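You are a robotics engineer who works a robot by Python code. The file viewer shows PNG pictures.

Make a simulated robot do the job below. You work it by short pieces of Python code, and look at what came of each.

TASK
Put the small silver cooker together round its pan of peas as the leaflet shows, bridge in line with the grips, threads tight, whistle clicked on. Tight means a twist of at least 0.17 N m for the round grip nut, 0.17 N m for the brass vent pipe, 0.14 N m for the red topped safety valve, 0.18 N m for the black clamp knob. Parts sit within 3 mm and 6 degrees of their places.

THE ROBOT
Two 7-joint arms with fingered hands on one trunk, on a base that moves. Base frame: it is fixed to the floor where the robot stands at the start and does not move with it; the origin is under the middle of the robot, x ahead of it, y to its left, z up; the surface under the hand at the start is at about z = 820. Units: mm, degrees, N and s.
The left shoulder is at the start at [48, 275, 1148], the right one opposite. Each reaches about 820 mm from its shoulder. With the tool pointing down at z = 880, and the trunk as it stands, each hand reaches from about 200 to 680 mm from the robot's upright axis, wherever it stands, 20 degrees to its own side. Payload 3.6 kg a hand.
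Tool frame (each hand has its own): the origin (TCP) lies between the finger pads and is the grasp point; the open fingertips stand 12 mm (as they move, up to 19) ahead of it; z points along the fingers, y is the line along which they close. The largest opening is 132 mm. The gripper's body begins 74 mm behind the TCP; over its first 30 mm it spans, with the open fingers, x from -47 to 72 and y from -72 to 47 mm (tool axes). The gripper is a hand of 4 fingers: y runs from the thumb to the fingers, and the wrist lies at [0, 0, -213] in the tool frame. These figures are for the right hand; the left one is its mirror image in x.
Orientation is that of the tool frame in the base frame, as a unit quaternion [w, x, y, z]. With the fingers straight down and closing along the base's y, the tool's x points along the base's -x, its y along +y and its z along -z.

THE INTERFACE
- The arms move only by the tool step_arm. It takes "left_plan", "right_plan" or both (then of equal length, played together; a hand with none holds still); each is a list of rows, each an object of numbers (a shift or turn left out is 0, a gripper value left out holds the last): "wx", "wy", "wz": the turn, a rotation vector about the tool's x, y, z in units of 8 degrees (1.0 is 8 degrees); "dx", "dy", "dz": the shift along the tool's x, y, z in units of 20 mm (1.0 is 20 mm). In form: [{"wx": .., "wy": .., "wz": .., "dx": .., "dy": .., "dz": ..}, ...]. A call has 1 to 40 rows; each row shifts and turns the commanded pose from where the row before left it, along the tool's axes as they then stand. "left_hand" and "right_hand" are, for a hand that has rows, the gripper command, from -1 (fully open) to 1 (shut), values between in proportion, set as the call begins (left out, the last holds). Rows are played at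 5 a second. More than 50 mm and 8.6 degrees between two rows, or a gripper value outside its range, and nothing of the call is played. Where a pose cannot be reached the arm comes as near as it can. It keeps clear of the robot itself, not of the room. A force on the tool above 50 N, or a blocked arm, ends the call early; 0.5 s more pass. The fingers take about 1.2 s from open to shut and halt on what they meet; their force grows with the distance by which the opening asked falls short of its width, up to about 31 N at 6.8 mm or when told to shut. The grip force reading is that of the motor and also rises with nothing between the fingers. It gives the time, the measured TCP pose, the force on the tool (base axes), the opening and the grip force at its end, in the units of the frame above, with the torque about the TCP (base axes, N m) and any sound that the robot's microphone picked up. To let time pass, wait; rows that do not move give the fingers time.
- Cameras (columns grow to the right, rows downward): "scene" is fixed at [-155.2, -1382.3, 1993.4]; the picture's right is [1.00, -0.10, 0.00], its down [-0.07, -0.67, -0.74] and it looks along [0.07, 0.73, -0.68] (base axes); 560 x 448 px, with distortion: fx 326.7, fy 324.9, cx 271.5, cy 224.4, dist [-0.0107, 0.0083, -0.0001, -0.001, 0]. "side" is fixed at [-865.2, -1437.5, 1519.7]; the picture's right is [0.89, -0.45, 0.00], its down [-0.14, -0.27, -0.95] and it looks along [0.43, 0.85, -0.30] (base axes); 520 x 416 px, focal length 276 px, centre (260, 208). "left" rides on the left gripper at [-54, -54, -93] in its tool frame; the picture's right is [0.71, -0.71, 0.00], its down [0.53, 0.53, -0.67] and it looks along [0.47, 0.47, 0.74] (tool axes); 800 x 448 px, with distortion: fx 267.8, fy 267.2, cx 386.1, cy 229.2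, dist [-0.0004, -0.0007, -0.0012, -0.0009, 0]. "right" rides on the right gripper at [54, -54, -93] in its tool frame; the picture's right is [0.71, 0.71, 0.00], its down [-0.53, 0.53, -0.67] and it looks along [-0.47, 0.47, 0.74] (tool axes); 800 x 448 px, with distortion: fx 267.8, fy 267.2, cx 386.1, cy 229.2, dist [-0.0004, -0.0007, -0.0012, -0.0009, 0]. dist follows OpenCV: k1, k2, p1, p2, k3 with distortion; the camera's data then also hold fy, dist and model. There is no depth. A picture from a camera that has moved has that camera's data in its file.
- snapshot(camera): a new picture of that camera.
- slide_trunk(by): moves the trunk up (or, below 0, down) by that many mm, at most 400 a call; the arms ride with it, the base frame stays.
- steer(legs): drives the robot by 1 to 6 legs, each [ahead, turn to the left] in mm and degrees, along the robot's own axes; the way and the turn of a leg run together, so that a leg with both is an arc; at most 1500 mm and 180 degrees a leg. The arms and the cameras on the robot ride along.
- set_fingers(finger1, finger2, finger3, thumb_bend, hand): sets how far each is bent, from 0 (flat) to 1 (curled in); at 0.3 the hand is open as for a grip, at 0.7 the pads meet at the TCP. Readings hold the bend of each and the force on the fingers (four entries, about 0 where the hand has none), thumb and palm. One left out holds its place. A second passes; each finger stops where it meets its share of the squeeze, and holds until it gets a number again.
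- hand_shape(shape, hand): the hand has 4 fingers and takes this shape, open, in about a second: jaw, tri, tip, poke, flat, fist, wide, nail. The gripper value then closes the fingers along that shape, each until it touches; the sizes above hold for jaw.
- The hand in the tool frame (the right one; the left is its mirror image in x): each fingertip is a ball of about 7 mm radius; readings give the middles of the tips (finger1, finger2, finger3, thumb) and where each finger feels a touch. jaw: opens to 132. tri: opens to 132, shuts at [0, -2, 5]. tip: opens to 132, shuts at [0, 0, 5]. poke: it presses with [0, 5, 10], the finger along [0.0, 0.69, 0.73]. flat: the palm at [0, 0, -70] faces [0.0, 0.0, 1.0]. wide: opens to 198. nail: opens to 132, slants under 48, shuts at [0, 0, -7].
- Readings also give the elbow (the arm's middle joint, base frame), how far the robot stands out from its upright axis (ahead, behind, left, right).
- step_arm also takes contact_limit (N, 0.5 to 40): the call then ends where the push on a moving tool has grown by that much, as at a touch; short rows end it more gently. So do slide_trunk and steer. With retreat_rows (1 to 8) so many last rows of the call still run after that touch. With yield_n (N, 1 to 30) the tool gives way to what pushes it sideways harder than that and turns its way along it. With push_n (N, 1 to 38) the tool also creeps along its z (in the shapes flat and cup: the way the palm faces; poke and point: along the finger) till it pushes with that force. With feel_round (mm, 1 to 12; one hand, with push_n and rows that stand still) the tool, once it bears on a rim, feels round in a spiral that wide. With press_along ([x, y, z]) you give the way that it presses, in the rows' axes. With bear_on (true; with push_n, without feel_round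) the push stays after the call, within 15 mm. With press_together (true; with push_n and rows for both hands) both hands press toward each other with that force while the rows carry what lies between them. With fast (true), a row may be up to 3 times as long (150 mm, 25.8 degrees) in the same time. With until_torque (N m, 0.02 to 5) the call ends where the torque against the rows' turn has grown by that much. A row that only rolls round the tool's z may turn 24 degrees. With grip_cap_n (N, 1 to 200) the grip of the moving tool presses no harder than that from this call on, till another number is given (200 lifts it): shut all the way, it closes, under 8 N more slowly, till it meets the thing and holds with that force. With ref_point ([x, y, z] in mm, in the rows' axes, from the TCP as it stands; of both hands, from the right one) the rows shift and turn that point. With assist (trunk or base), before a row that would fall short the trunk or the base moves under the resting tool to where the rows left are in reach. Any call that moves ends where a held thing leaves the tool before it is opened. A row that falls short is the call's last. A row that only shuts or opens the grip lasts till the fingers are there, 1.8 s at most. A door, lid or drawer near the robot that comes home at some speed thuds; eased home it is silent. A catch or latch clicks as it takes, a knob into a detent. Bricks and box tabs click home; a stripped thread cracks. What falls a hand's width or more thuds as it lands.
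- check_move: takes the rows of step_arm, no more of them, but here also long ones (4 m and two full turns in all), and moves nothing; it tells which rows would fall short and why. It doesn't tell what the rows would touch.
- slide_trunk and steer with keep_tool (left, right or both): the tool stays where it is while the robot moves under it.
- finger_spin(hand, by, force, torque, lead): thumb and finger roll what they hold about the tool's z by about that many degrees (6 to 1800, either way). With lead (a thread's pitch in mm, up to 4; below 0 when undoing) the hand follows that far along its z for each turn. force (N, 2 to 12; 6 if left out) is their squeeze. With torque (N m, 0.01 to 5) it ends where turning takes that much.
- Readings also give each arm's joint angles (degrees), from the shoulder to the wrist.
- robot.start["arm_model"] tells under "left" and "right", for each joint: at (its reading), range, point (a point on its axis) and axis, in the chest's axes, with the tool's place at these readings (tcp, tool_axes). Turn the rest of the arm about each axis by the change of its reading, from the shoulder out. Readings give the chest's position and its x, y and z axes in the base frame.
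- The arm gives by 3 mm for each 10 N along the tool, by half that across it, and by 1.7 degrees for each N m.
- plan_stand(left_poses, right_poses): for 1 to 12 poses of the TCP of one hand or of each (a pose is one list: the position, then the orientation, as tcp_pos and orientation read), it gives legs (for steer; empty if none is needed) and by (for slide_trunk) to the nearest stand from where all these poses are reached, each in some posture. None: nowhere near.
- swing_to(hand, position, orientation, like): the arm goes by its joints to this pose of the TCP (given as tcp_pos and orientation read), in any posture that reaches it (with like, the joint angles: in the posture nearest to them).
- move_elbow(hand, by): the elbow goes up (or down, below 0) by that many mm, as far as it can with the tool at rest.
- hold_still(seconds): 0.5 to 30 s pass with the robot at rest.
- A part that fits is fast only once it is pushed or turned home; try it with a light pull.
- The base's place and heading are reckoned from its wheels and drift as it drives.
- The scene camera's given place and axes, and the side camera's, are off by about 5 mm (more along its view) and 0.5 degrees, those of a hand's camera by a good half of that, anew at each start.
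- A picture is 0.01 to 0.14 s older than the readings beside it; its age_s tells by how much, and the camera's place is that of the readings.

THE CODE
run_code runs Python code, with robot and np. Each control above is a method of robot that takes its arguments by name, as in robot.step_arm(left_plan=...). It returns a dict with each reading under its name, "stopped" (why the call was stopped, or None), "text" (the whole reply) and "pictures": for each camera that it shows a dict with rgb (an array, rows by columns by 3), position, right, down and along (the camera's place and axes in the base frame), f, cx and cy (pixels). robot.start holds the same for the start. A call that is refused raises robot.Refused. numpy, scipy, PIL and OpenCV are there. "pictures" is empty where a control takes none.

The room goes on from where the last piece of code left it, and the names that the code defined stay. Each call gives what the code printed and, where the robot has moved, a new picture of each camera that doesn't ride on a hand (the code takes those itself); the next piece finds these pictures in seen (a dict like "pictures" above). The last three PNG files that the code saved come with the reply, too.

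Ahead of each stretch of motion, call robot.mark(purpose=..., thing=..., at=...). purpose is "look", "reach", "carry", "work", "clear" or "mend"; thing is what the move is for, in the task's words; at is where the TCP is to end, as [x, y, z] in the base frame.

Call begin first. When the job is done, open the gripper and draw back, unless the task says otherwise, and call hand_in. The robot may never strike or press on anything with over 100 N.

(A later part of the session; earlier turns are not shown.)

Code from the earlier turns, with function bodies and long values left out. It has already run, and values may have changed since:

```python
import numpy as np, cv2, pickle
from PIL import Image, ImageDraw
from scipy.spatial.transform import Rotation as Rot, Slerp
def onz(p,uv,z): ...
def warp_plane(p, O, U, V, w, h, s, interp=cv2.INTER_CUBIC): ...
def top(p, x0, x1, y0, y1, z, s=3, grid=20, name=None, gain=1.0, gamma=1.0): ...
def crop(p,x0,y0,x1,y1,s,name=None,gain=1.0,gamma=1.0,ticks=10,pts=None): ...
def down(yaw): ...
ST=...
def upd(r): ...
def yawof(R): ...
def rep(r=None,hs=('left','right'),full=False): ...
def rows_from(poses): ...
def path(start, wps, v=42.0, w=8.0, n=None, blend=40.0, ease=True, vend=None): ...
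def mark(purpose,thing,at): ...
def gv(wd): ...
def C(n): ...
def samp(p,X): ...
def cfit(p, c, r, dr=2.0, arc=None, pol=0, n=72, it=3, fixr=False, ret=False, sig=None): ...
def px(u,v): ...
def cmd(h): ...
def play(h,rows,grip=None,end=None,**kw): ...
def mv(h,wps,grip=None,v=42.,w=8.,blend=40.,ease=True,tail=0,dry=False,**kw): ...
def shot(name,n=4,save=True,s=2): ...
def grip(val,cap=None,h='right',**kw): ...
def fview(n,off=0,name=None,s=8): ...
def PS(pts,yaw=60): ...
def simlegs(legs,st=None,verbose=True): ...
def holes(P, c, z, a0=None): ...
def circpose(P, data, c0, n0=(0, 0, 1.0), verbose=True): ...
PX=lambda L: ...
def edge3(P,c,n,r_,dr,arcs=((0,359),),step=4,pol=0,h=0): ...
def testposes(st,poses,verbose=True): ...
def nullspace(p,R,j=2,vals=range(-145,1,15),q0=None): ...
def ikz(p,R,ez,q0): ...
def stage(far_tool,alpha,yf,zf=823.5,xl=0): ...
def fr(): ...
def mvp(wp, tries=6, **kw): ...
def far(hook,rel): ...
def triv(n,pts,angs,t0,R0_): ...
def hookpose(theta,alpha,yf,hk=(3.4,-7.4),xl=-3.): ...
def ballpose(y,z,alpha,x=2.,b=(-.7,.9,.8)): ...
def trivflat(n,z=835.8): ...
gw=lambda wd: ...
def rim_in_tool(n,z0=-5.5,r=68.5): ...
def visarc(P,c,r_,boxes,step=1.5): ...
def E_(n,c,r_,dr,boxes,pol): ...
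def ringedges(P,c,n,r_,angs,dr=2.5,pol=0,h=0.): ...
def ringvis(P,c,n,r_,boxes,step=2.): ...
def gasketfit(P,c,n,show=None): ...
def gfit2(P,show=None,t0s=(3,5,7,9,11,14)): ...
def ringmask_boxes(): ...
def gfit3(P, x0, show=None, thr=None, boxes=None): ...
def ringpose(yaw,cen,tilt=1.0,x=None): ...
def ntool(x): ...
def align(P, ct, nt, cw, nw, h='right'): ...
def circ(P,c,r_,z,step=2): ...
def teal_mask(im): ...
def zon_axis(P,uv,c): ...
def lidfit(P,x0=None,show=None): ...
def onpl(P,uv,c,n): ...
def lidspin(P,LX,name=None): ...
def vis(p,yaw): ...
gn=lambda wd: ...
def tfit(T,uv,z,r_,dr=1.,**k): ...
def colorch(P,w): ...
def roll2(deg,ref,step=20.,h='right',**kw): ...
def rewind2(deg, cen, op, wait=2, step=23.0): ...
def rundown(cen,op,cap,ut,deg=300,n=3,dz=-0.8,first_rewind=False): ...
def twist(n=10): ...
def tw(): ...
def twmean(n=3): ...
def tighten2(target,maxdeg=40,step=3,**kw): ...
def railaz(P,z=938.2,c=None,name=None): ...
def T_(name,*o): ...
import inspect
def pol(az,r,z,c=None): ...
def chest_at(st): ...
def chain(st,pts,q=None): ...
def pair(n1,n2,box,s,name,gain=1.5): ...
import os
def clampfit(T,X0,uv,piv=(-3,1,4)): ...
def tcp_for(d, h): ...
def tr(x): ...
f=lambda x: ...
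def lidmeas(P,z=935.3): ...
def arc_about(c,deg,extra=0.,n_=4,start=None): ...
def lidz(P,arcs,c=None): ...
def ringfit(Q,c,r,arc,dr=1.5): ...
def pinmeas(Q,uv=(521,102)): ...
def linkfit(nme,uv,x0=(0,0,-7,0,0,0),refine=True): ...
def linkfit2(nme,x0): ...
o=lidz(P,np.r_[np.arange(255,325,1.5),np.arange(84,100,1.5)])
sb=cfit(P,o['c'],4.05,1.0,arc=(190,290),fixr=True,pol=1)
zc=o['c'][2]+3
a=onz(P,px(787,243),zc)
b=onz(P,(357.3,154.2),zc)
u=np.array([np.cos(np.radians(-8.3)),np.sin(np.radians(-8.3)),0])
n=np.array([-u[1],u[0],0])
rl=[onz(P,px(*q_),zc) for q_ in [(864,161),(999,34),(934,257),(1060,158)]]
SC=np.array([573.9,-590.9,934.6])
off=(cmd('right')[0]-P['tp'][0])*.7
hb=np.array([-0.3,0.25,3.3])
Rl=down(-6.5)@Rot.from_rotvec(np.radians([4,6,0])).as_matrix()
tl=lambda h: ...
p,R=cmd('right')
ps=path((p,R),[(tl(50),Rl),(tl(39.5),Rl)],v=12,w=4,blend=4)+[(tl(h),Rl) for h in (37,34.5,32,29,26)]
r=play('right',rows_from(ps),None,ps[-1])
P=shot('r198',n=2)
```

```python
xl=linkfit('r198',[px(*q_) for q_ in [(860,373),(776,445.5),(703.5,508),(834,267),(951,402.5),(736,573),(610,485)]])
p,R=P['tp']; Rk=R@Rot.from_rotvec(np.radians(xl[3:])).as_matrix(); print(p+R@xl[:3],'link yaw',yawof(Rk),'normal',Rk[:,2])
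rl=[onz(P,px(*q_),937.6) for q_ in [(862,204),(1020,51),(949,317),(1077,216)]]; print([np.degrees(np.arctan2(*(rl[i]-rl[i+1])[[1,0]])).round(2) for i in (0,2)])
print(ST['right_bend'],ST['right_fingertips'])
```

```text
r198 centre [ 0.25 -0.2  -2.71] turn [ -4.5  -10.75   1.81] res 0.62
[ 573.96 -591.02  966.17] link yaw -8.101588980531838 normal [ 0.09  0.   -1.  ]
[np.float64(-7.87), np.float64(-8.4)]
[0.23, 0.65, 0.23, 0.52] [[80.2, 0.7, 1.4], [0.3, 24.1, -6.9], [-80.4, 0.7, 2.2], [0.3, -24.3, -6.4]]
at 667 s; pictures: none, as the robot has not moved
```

```python
r=upd(robot.set_fingers(finger1=0.05,finger3=0.05,hand='right')); rep(r,'right'); print(ST['right_fingertips'],ST['right_bend'])
P=shot('r199',n=2)
```

```text
stopped: None t 667.8
right p [ 573.6 -590.8  963.8] yaw -6.4 z [-0.111, -0.056, -0.992] F [0.0, -0.1, 0.3] T [0.02, -0.02, 0.01] w 75.5 g 3.9 fingers ff [0.0, 3.2, 0.0, 0.0, 3.4, 0.1] q [43.5, 132.8, -86.3, 88.5, -53.5, 67.7, 82.4]
   left_mean force : [0.49, 0.16, 0.09]
   right_mean force : [0.64, 0.11, -0.05]
   right_touch : [None, [0.7, 19.0, -5.5], None, [0.3, -21.2, -0.4]]
[[86.9, 0.0, -2.3], [0.4, 23.0, -7.0], [-86.6, 0.0, -1.0], [0.3, -24.3, -6.4]] [0.15, 0.65, 0.17, 0.52]
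at 668 s; pictures: scene, side, r199.png
```

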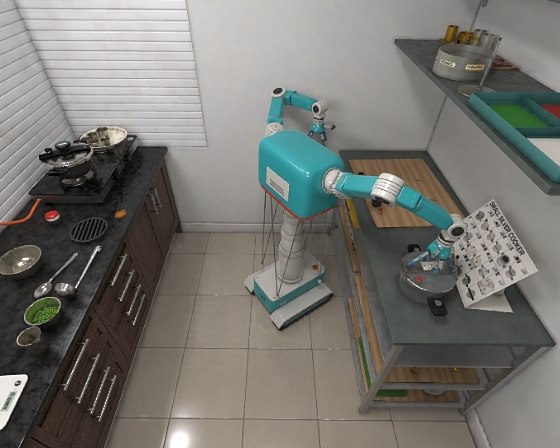

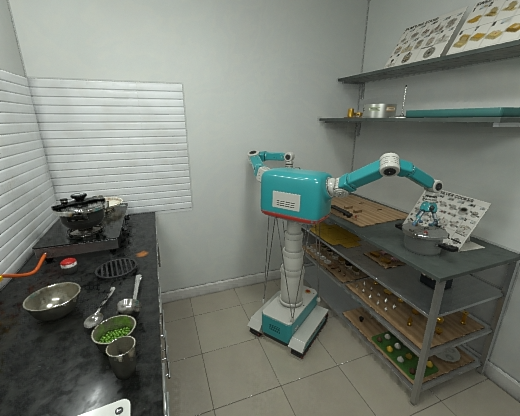

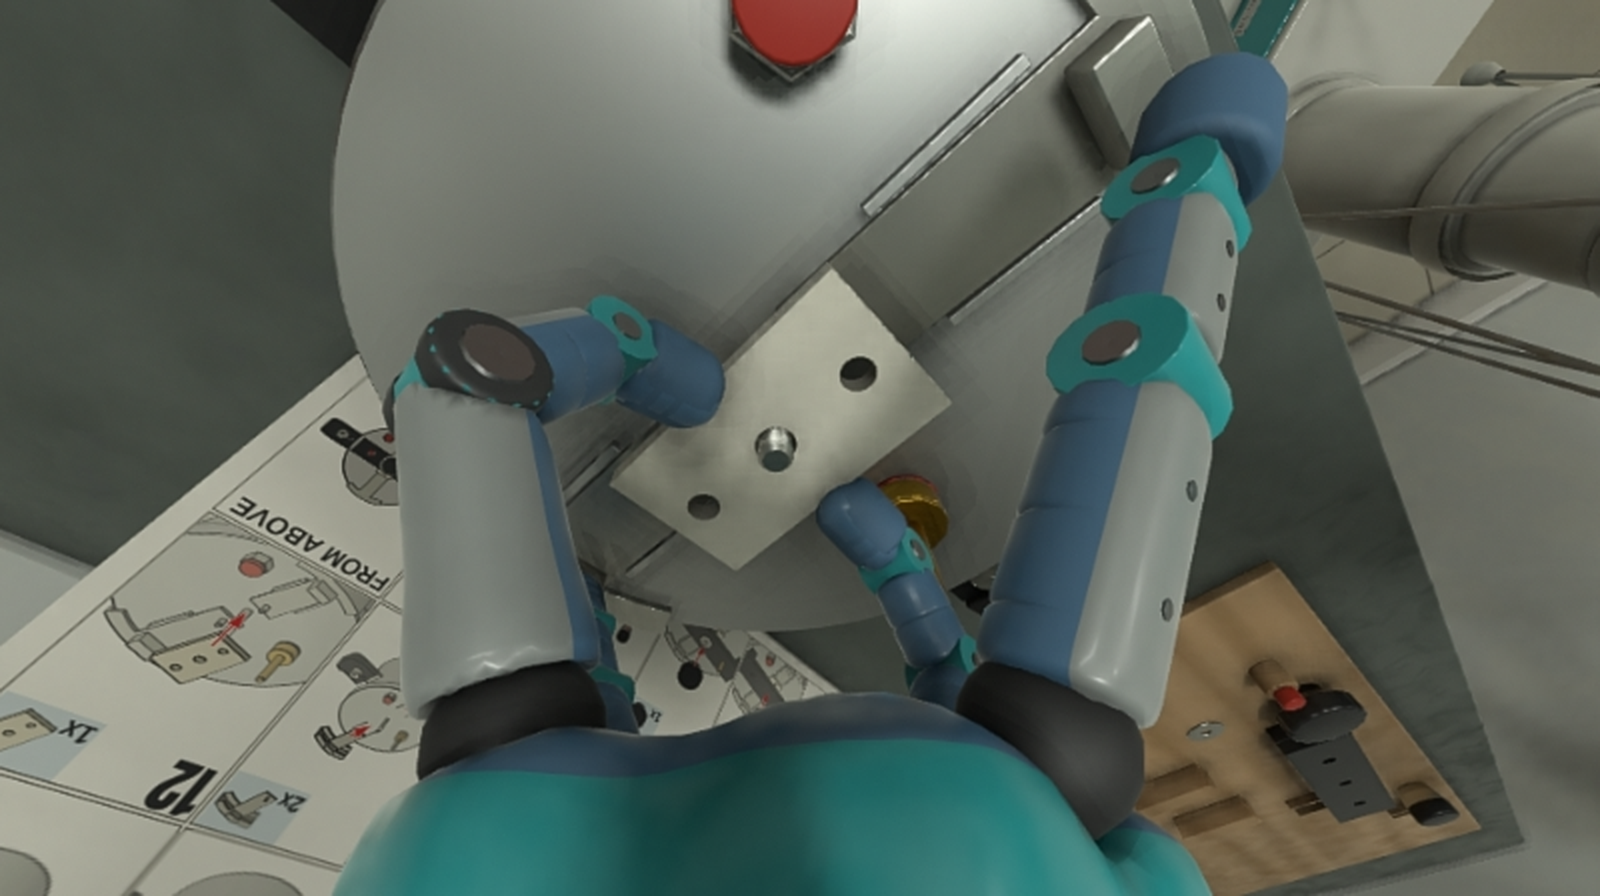

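```python
r=upd(robot.hold_still(seconds=0.6)); rep(r,'right'); print(ST['right_fingertips'],ST['right_bend'])
```

```text
stopped: None t 668.4
right p [ 573.7 -590.7  963.8] yaw -6.4 z [-0.111, -0.056, -0.992] F [0.2, -0.2, -0.8] T [-0.01, 0.01, 0.01] w 75.4 g 3.1 fingers ff [0.0, 3.1, 0.0, 0.0, 3.5, 0.0] q [43.5, 132.8, -86.3, 88.5, -53.5, 67.7, 82.5]
   left_mean force : [0.56, 0.06, -0.17]
   right_mean force : [-0.32, 0.05, -0.16]
   right_touch : [None, [0.2, 18.9, -5.1], None, [0.4, -21.2, -0.9]]
[[86.9, 0.0, -2.3], [0.4, 23.0, -7.0], [-86.6, 0.0, -1.0], [0.3, -24.3, -6.4]] [0.15, 0.65, 0.17, 0.52]
at 668 s; pictures: scene, side
```

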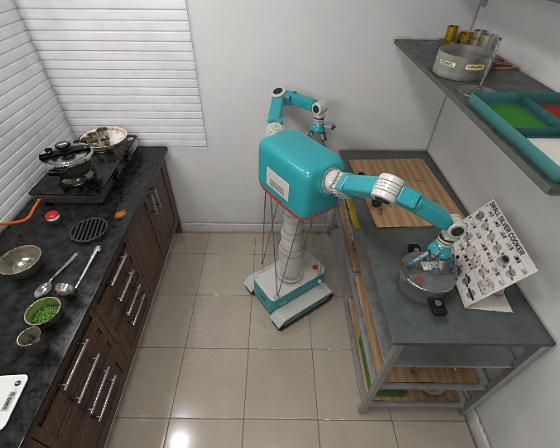

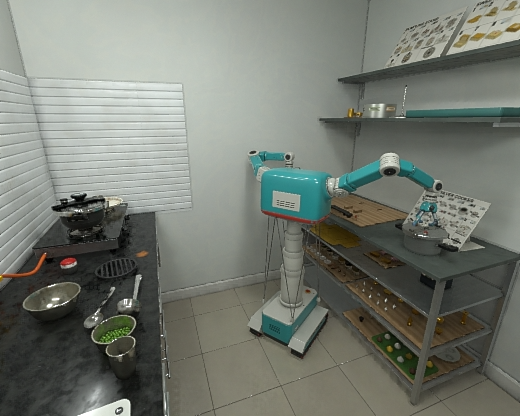

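```python
r=grip(gv(45)); print([l for l in r['text'].split('\n') if 'sound' in l or 'hear' in l])
P=shot('r200')
```

```text
stopped: None t 669.7
right p [ 573.3 -592.2  964.5] yaw -6.4 z [-0.111, -0.054, -0.992] F [-0.6, -1.1, -0.3] T [0.03, 0.0, -0.01] w 46.8 g 0.1 nail ff [0.0, 1.6, 0.0, 0.0, 0.1, 0.0] q [43.6, 132.8, -86.4, 88.5, -53.5, 67.7, 82.4]
   left_mean force : [-0.12, 0.08, -0.41]
   right_mean force : [-0.17, -0.54, -0.1]
   right_touch : [None, [-0.8, 55.3, -18.3], None, None]
   right joints allow a turn about the tool's z of : [130.0, -260.0]
   tips [[93.4, 0.3, -5.5], [-0.4, 28.5, -7.1], [-90.4, -0.2, -5.2], [0.0, -28.6, -6.9]]
[]
at 670 s; pictures: scene, side, r200.png
```

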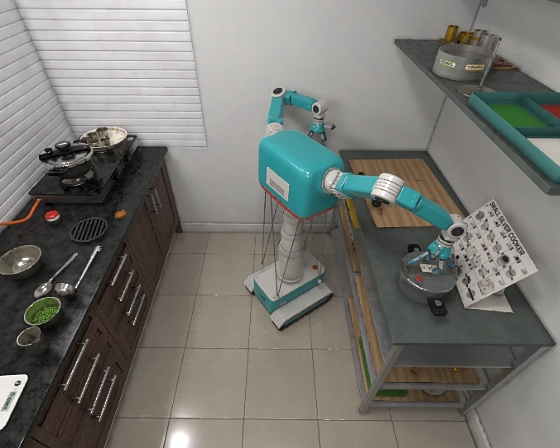

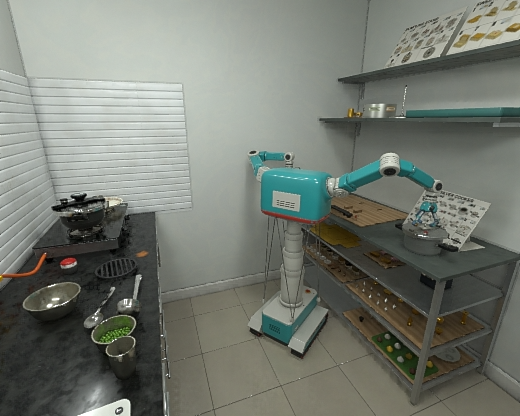

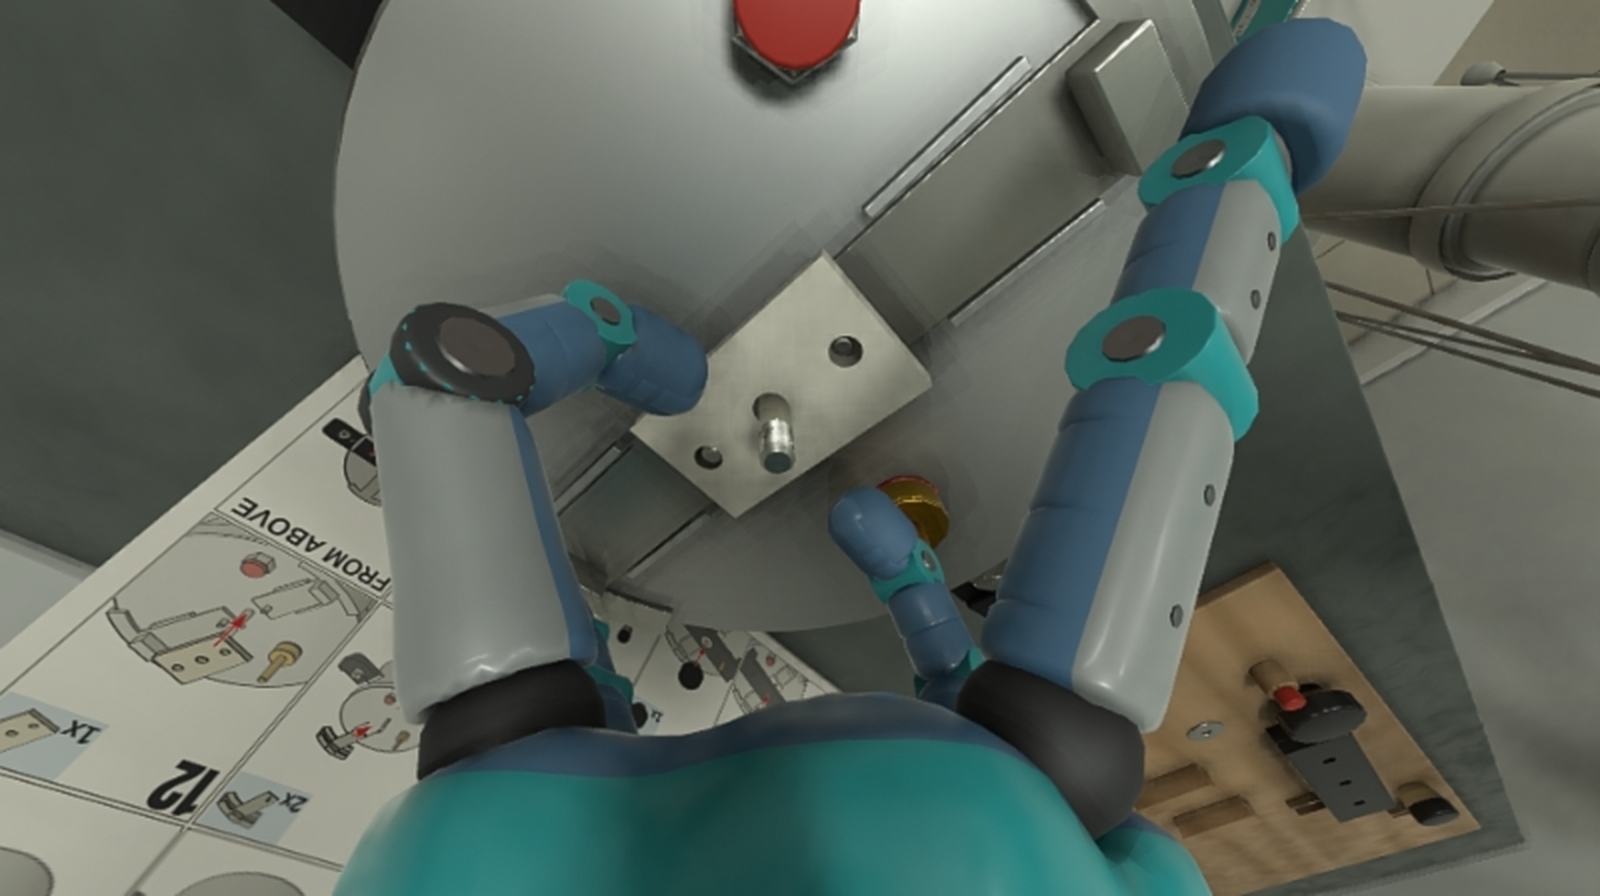

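```python
crop(P,300,115,480,270,8,name='a.png',gain=1.2)
p,R=P['tp']
o=lidz(P,np.r_[np.arange(255,315,1.5),np.arange(22,45,1.5),np.arange(62,80,1.5)],np.array([574,-591,934.6])); print(o)
xl=linkfit('r200',[px(*q_) for q_ in [(846,351),(772,408),(708,457),(824,252),(932,382),(735,518),(629,429)]],x0=(0,0,15,0,-6,2))
Rk=R@Rot.from_rotvec(np.radians(xl[3:])).as_matrix(); print(p+R@xl[:3],'link yaw',yawof(Rk),'normal',Rk[:,2])
print('on the axis',zon_axis(P,px(772,408),o['c']))
```

```text
{'c': array([ 574.88, -592.13,  935.35]), 'r': 107.11866271763387, 'med': 0.08343196417236243, 'n': 47, 'uv': array([385.65, 192.53])}
r200 centre [-2.94  1.3  15.8 ] turn [-8.44 -1.73  1.79] res 0.88
[ 574.61 -592.65  948.4 ] link yaw -8.615980887147387 normal [-0.06  0.09 -0.99]
on the axis (np.float64(947.8), np.float64(0.48))
at 670 s; pictures: a.png
```

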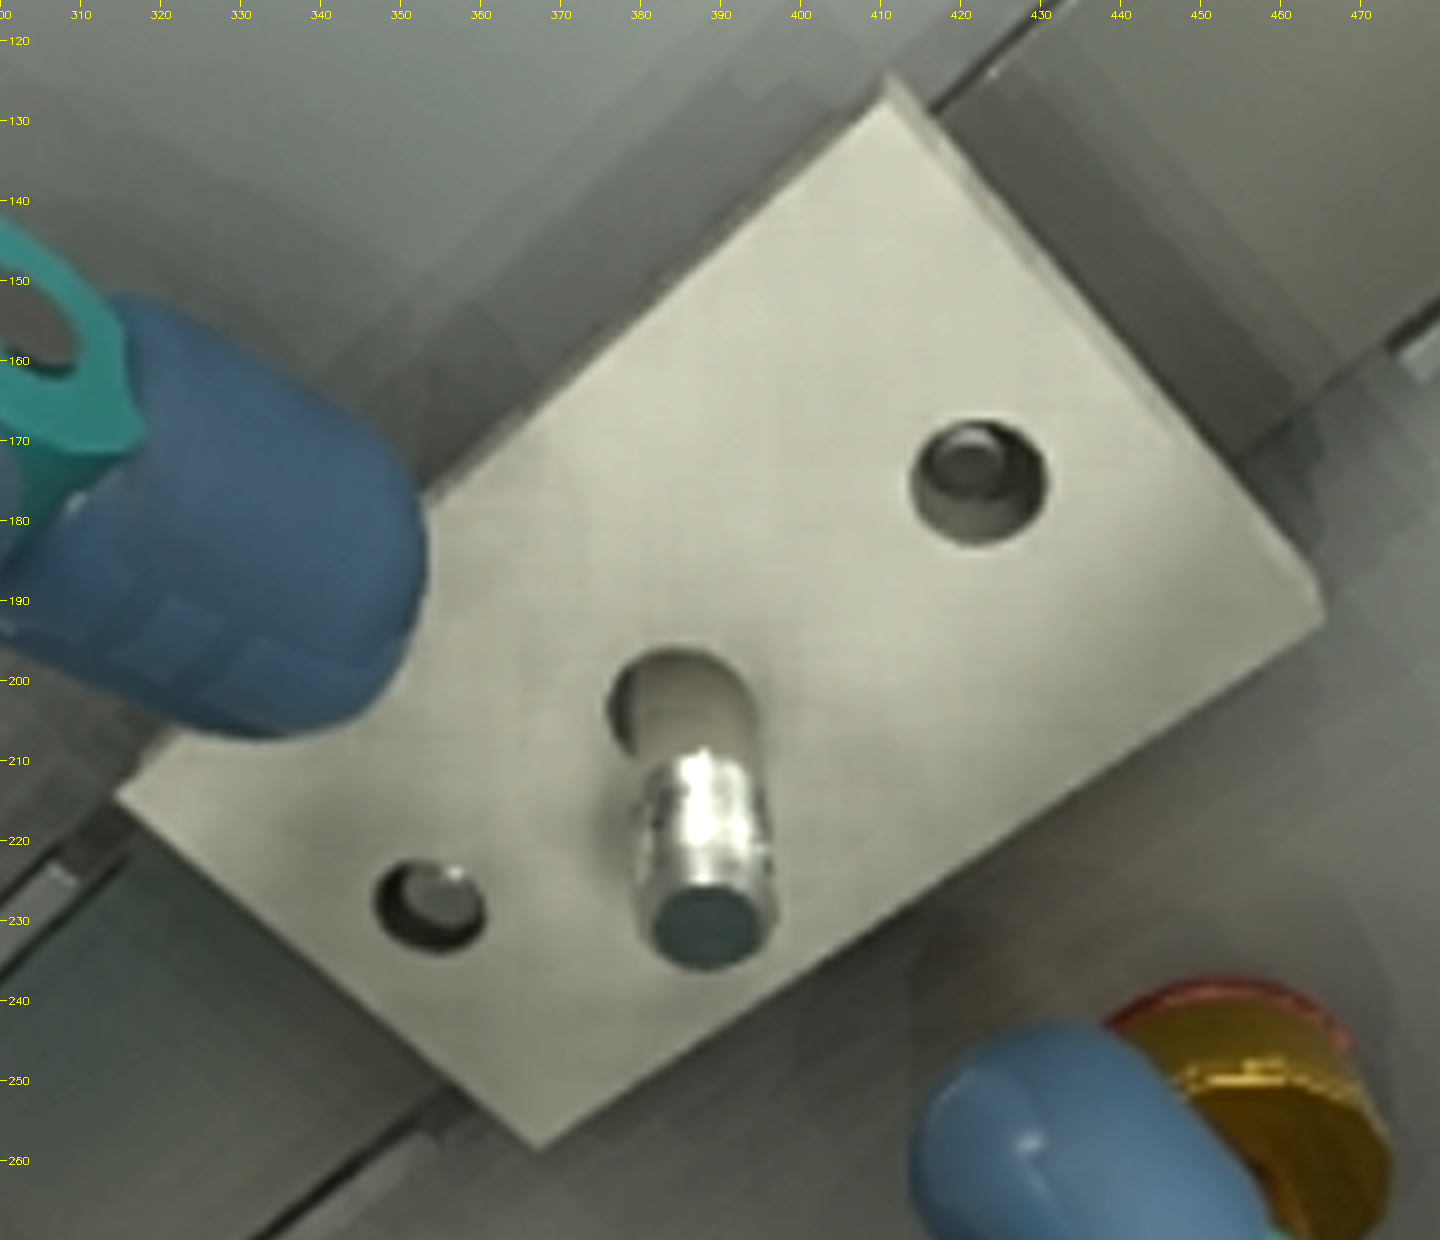

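```python
SC=np.array([574.7,-592.0,935.3]); off=(cmd('right')[0]-P['tp'][0])*.5; print(off)
t=SC+off*[1,1,0]
mark('work','link plate',t+[0,0,9.5])
p,R=cmd('right')
ps=[(p,R)]+path((p,R),[(t+[0,0,28],down(-20)),(t+[0,0,19],down(-43))],v=4,w=8,blend=3)
r=play('right',rows_from(ps),gv(17),ps[-1],grip_cap_n=10); rep(r,'right'); print(ST['right_fingertips'])
if not r['stopped'] and max(ST['right_finger forces'])<.5:
    r=mv('right',[(t+[0,0,7.5],down(-43))],v=2.5,contact_limit=6,ease=False,tail=1); rep(r,'right'); print([l for l in r['text'].split('\n') if 'sound' in l or 'hear' in l])
P=shot('r201')
```

```text
[ 0.46  0.72 -0.45]
stopped: None t 672.5
right p [ 575.6 -591.9  954.8] yaw -43.0 z [0.0, 0.0, -1.0] F [-0.1, -0.2, 0.3] T [0.02, -0.01, 0.0] w 17.6 g 0.0 nail ff [0.0, 0.1, 0.0, 0.0, 0.0, 0.0] q [40.9, 135.1, -89.2, 90.3, -44.8, 58.9, 112.4]
   right joints allow a turn about the tool's z of : [110.0, -290.0]
[[92.7, 0.2, -7.1], [-0.4, 14.7, -6.5], [-92.8, 0.0, -5.6], [0.1, -16.3, -7.1]]
   -> off target by [-1.16  0.08  1.  ] [0.   0.   0.08]
stopped: None t 673.9
right p [ 574.  -591.2  943.8] yaw -42.9 z [0.0, 0.0, -1.0] F [-0.5, 0.8, 1.1] T [0.0, 0.02, 0.01] w 17.8 g 0.1 nail ff [0.0, 0.7, 0.1, 0.0, 0.7, 0.1] q [40.6, 134.1, -90.4, 90.7, -44.6, 56.9, 112.1]
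   right_touch : [None, [0.3, 14.7, -1.5], None, [0.5, -15.4, -0.4]]
   right joints allow a turn about the tool's z of : [110.0, -290.0]
[]
at 674 s; pictures: scene, side, r201.png
```

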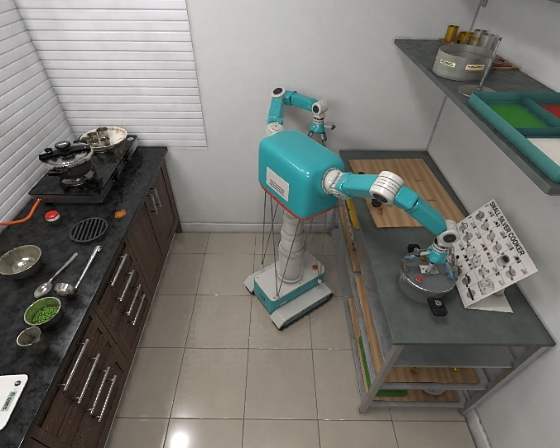

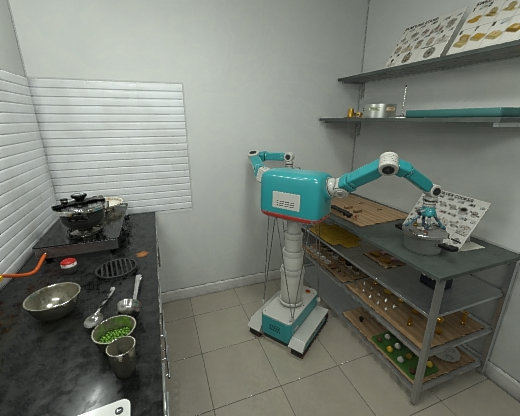

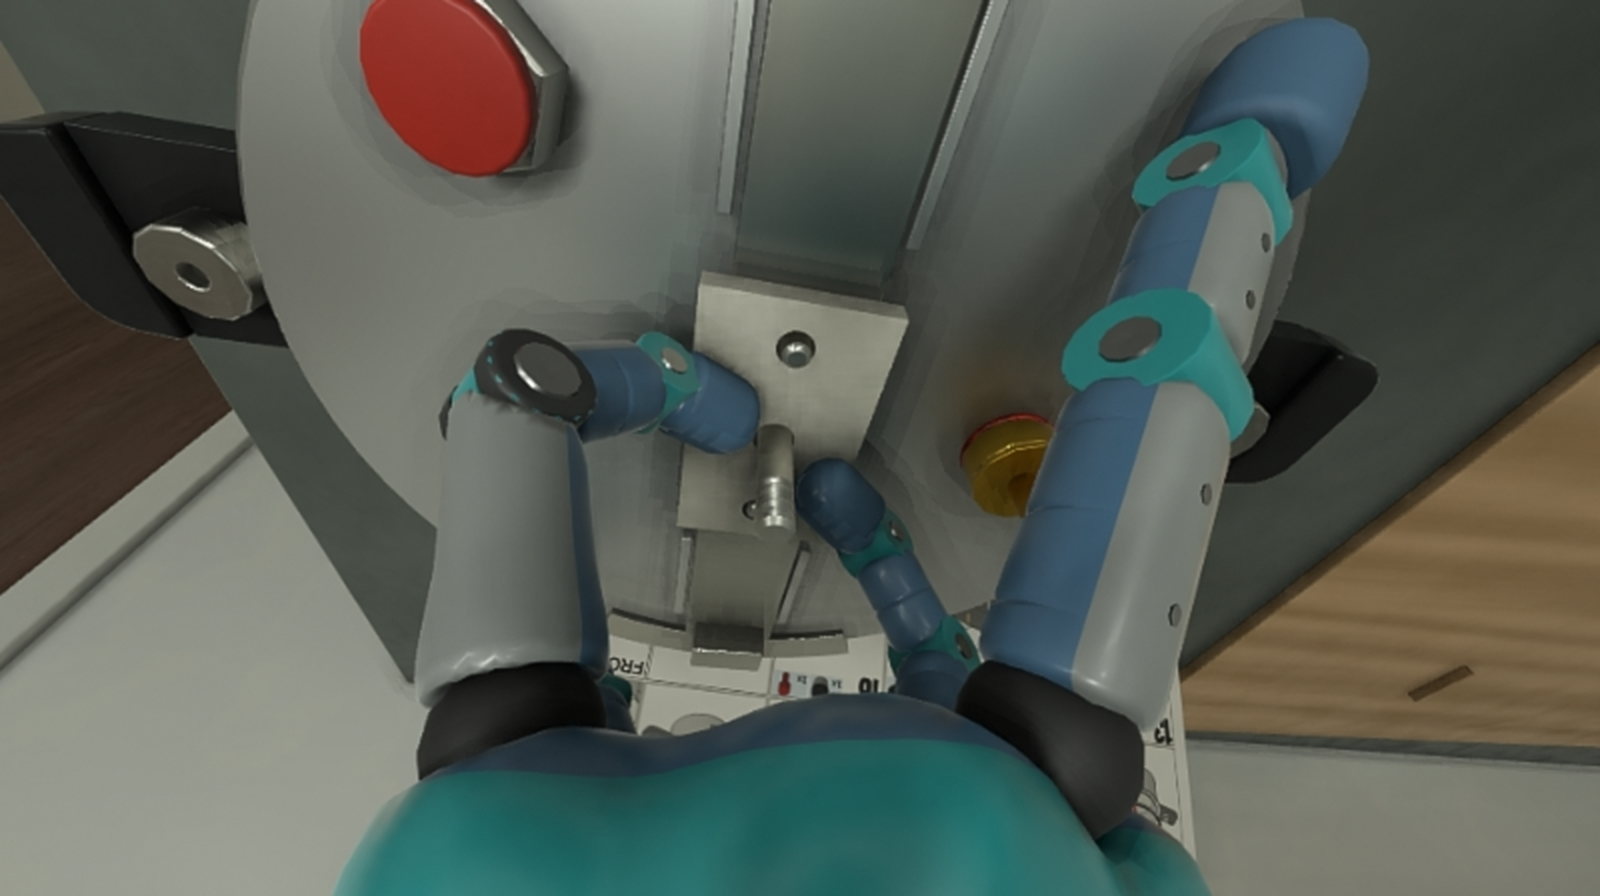

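```python
crop(P,330,115,470,290,7,name='a.png',gain=1.3)
p,R=P['tp']; print(p)
o=lidz(P,np.r_[np.arange(228,305,1.5),np.arange(100,112,1.5),np.arange(20,30,1.5)],np.array([574.5,-592,935.])); print(o)
xl=linkfit('r201',[px(*q_) for q_ in [(796.5,349.5)]]+[None,None]+[px(*q_) for q_ in [(699,286),(908,320)]]+[None,px(677,526)],x0=(0,0,0,0,0,-35))
Rk=R@Rot.from_rotvec(np.radians(xl[3:])).as_matrix(); print(p+R@xl[:3],'link yaw',yawof(Rk),'normal',Rk[:,2])
```

```text
[ 574.84 -590.85  943.19]
{'c': array([ 574.26, -591.22,  934.82]), 'r': 107.15025841341084, 'med': 0.08807925852130438, 'n': 56, 'uv': array([387.39, 206.67])}
r201 centre [-1.04  0.21  0.55] turn [  1.23  -0.45 -34.54] res 0.36
[ 575.75 -591.41  942.63] link yaw -8.328369304325289 normal [-0.   -0.02 -1.  ]
at 674 s; pictures: a.png
```

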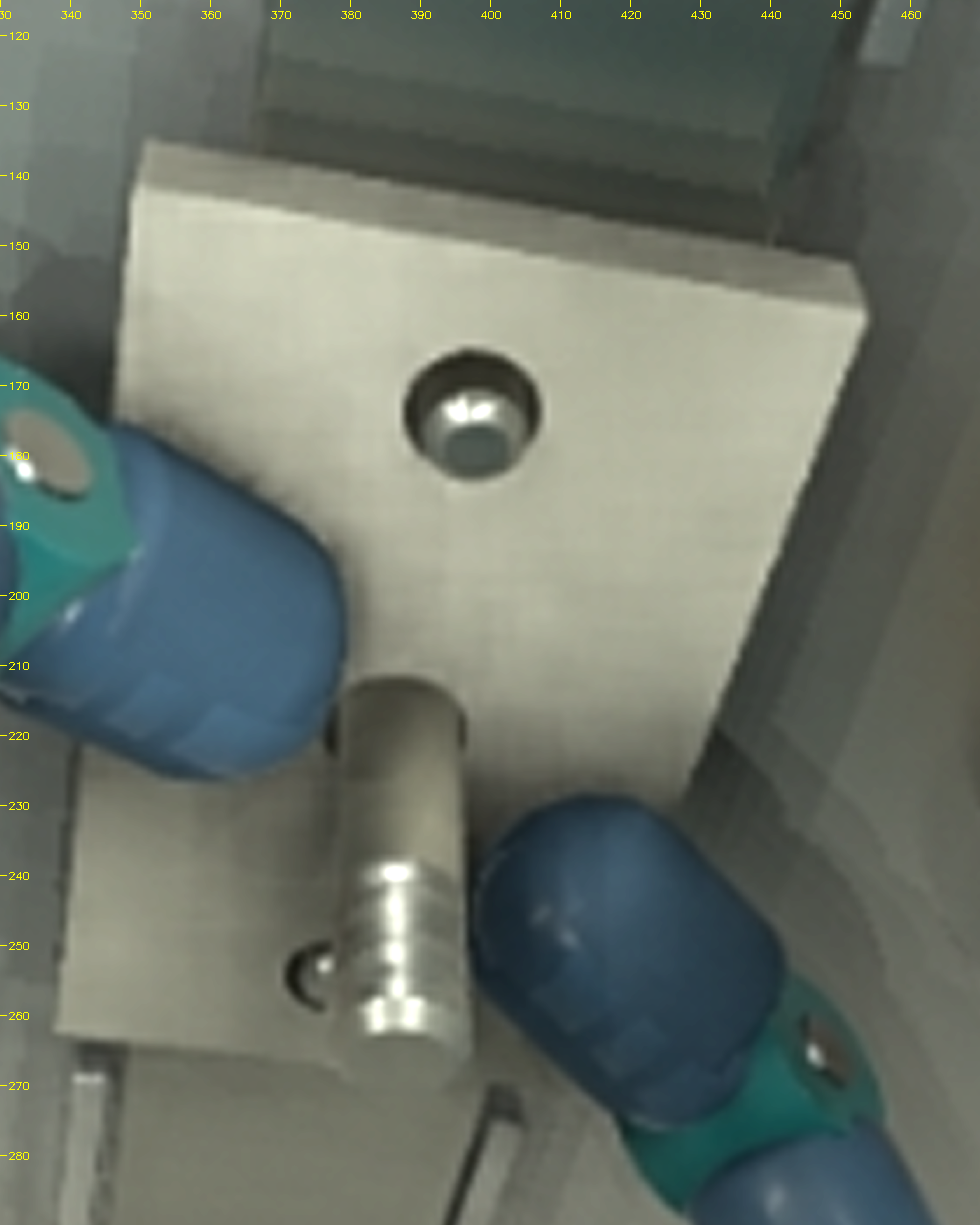

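```python
c=o['c']; nu=cfit(P,onz(P,px(193,276),c[2]-23),11.6,2,arc=(150,360)); print(nu['c'],nu['r'],(nu['c']-c)[:2],np.linalg.norm((nu['c']-c)[:2]))
print([ (k,C(k)['base']) for k in ('r120','r122','r128','r159','r160','r165','r171','r174')])
ims=[]
for nme in ('r120','r128','r159','r165','r91'):
    top(C(nme),540,680,-30,240,853,s=3,grid=20,name='t1.png',gain=2.0); ims.append(Image.open('t1.png').copy())
im=Image.new('RGB',(ims[0].width*2,ims[0].height*3))
for k,i in enumerate(ims): im.paste(i,((k%2)*i.width,(k//2)*i.height))
im.save('a.png'); os.remove('t1.png')
```

```text
[ 554.93 -732.43  911.82] 11.680969999177844 [ -19.34 -141.21] 142.5246077988304
[('r120', [134.4, -14.0, 57.9]), ('r122', [134.5, -14.1, 57.9]), ('r128', [113.7, 3.4, 23.3]), ('r159', [113.7, 3.4, 23.3]), ('r160', [113.7, 3.4, 23.3]), ('r165', [113.7, 3.4, 23.3]), ('r171', [119.0, -2.3, 31.1]), ('r174', [119.0, -2.4, 31.2])]
at 674 s; pictures: a.png
```

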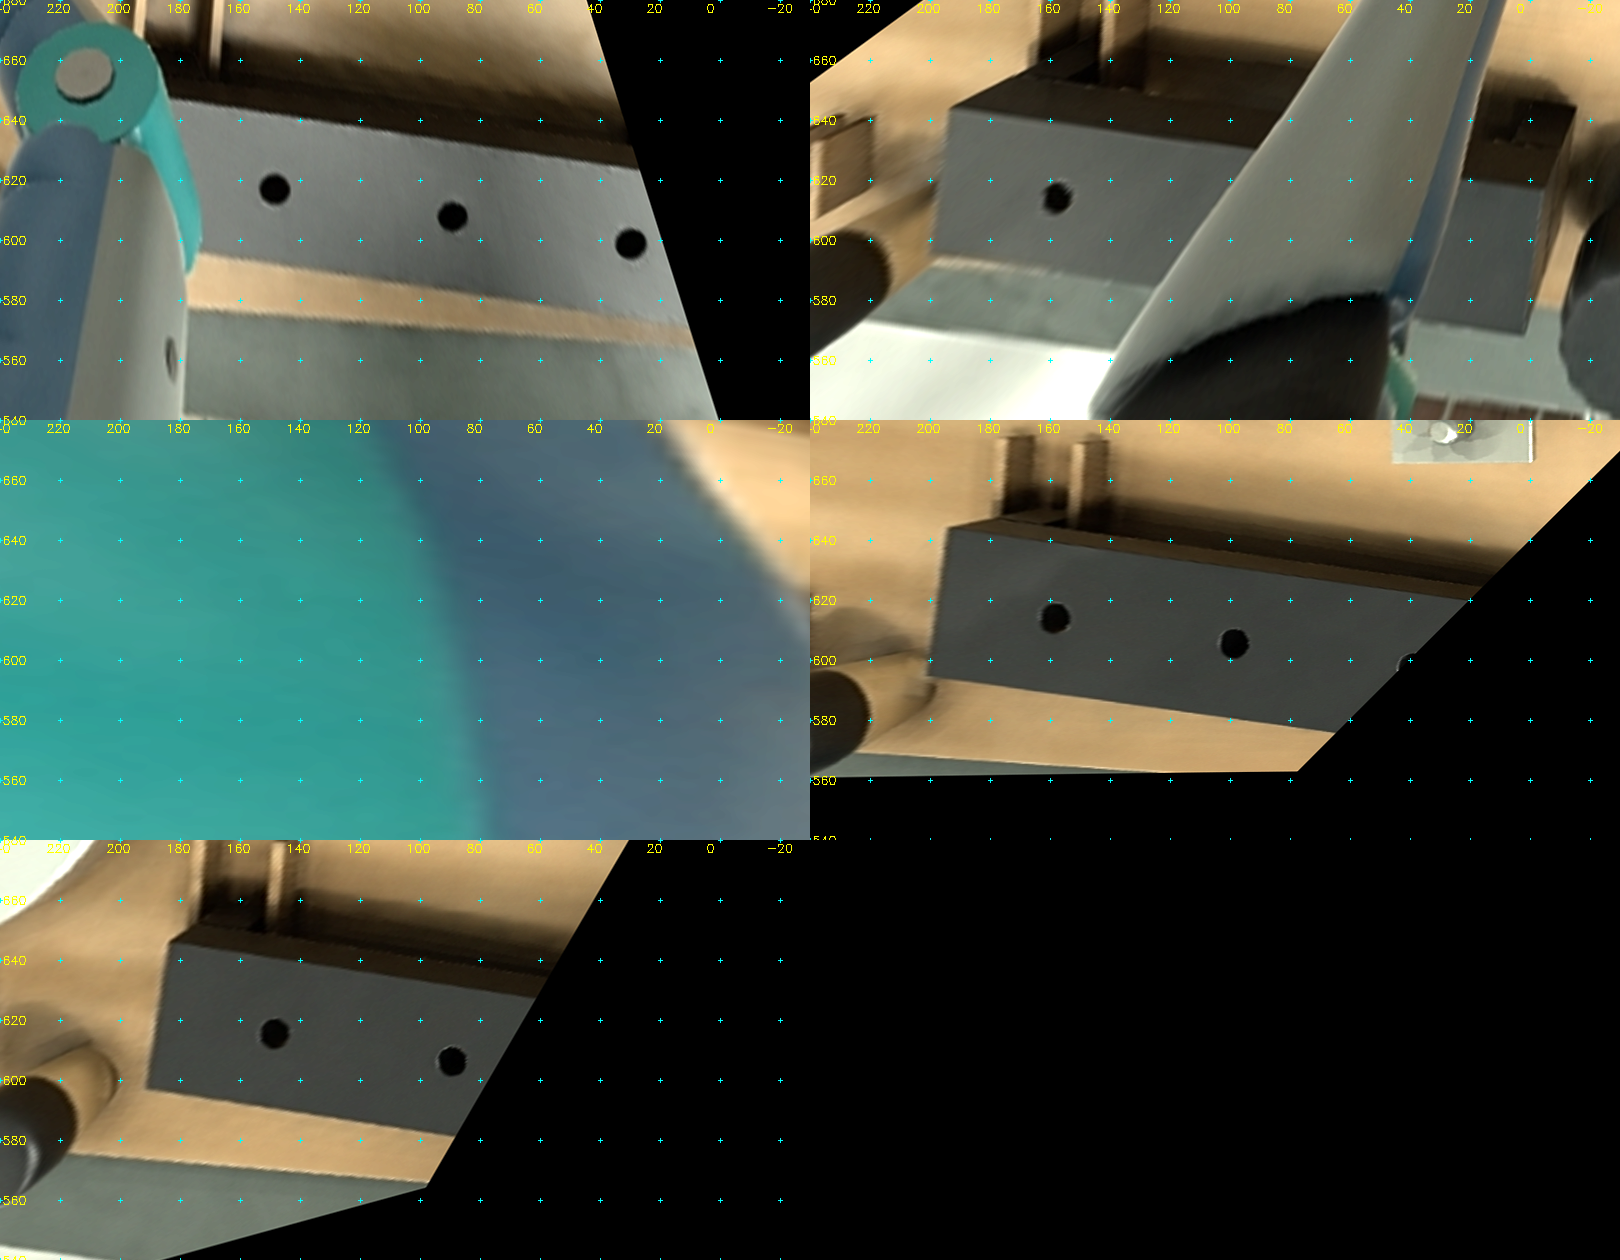

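View /workdir/runs/start0/leaf1.png

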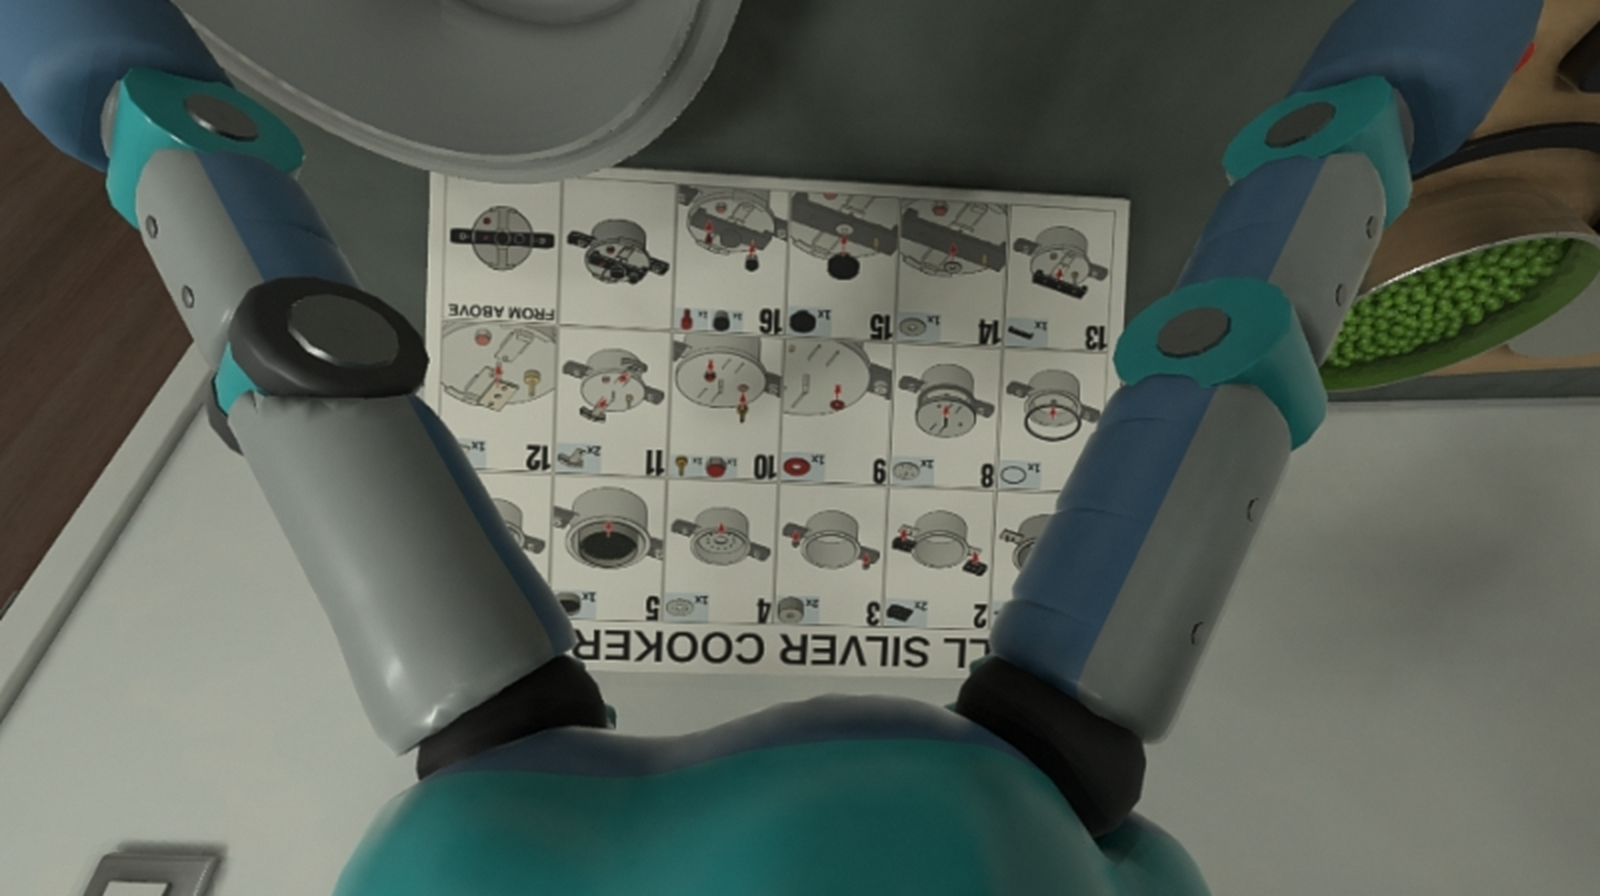

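```python
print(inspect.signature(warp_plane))
A=C('r165');B=C('r174');D=C('r160');E=C('r128')
T_('far hole',(A,px(1392,345)),(B,px(1431,26)),(D,px(1535,255)))
T_('far corner',(A,px(1316,443)),(B,px(1332,222)),(D,px(1426,395)),(C('r171'),px(1378,206)))
T_('mid hole',(A,px(1394,200)),(D,px(1550,46)))
LBL,LBR,LTL=np.array([797,-298,837.]),np.array([708,-709,837.]),np.array([940,-334,1099.])
ims=[]
for nme in ('r124','r125','r127','r132'):
    Q=C(nme); W_,H_=1500,330
    uu,vv=np.meshgrid(np.linspace(-0.02,1.02,W_),np.linspace(.36,0.0,H_))
    X=LBL+uu[...,None]*(LBR-LBL)+vv[...,None]*(LTL-LBL)
    im=np.nan_to_num(samp(Q,X)); ims.append(np.clip(im*1.35,0,255).astype(np.uint8))
Image.fromarray(np.vstack(ims)).save('a.png')
```

```text
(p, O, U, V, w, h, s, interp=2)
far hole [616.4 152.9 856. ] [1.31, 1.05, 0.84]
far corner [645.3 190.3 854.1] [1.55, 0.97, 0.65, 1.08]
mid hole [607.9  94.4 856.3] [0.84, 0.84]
at 674 s; pictures: a.png
```

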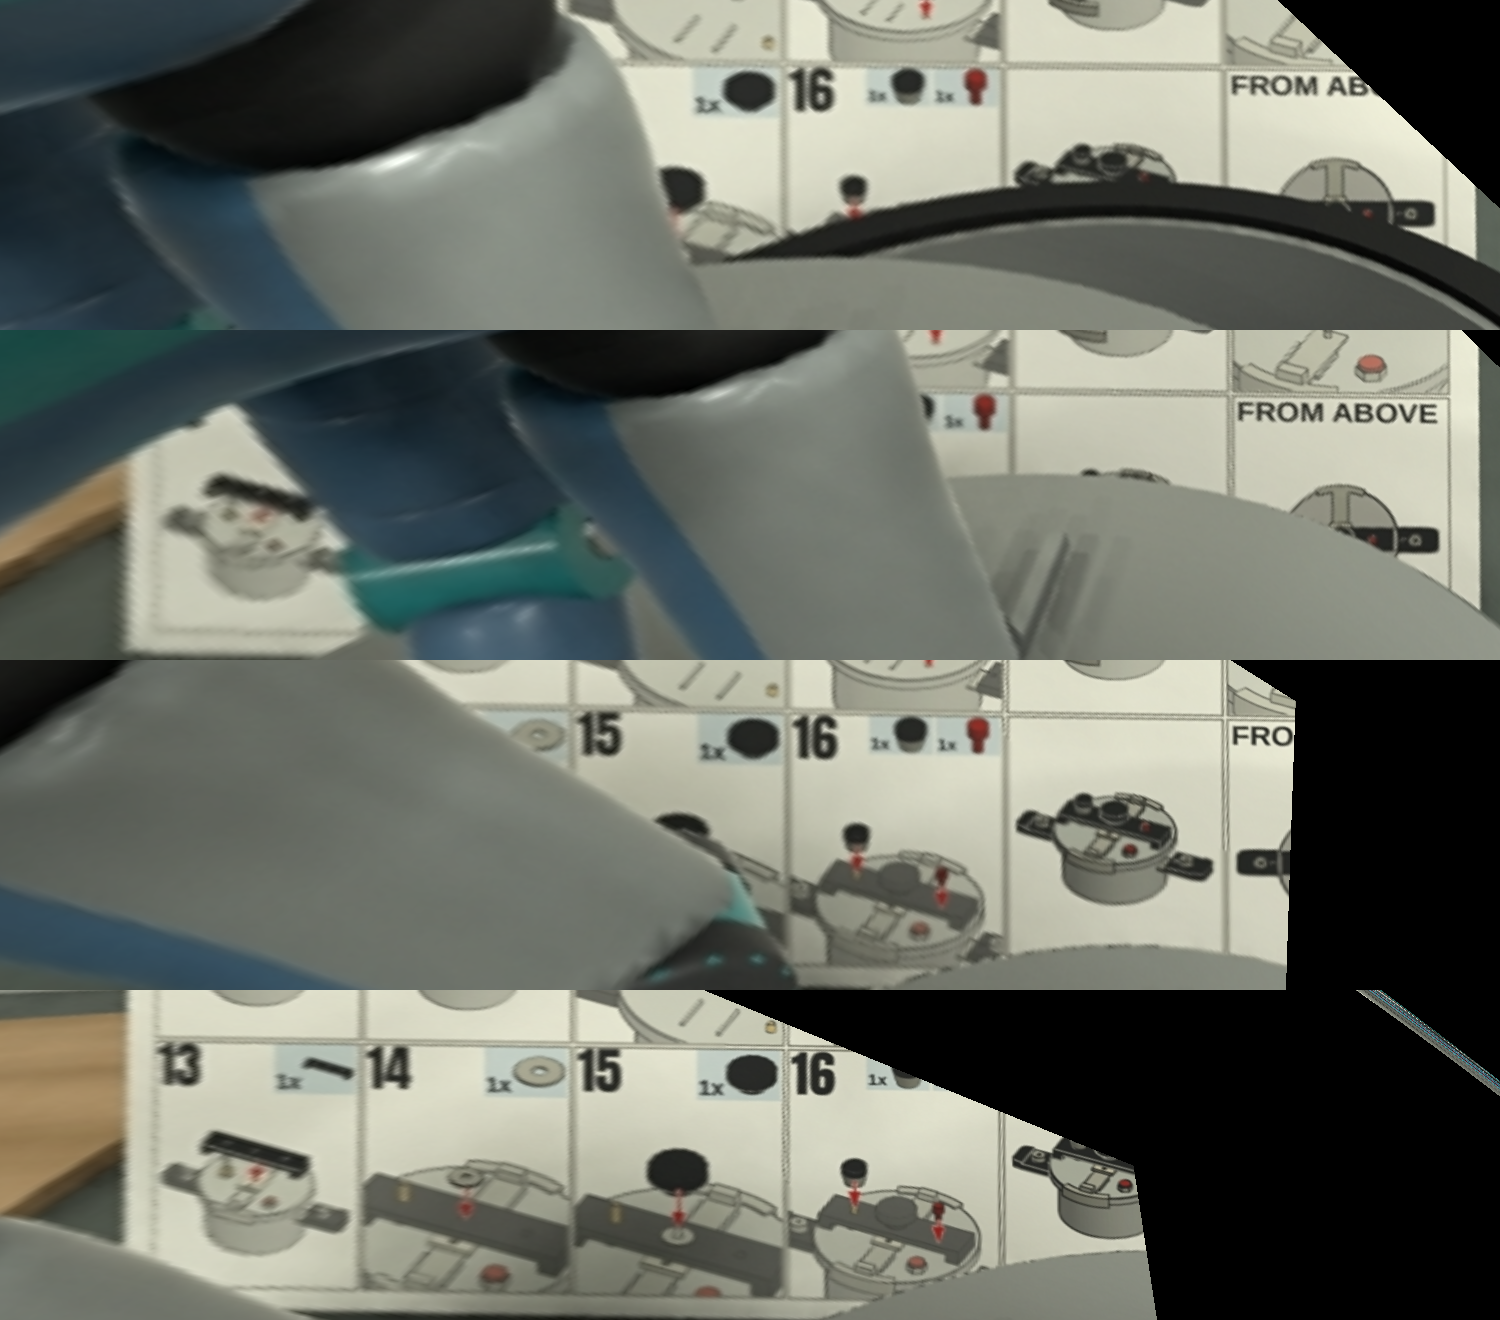

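```python
p,R=cmd('right')
mark('clear','link plate',p+[0,0,65])
r=mv('right',[(p+[0,0,36],R),(p+[8,20,68],down(-35))],v=22,blend=12); rep(r,'right')
mark('reach','bridge',[607,95,855])
r=upd(robot.hand_shape(shape='jaw',hand='right')); print(ST['right_fingertips'])
wps=[([640,-330,1005],down(-5)),([640,-60,960],down(25)),([607,95,900],down(36.7))]
mv('right',wps,blend=90,dry=True)
```

```text
-> off target by [ 0.54  1.08 -1.2 ] [-0.14 -0.07 -0.02]
stopped: None t 676.0
right p [ 583.7 -570.2 1009.6] yaw -35.0 z [0.001, -0.003, -1.0] F [0.2, -0.5, -0.1] T [0.01, 0.02, 0.02] w 17.7 g 0.1 nail ff [0.0, 0.0, 0.0, 0.0, 0.1, 0.0] q [42.3, 139.0, -80.9, 91.0, -47.4, 68.0, 109.1]
   right joints allow a turn about the tool's z of : [90.0, -290.0]
[[74.2, 0.0, 4.7], [0.4, 69.4, 6.2], [-72.6, 0.4, 5.0], [-0.3, -69.6, 5.6]]
18 rows every row is in reach
right fingertips at the last pose, as now bent (base frame): [[548.0, 51.0, 895.0], [564.0, 153.0, 895.0], [665.0, 138.0, 895.0], [650.0, 37.0, 895.0]]
at 677 s; pictures: scene, side
```

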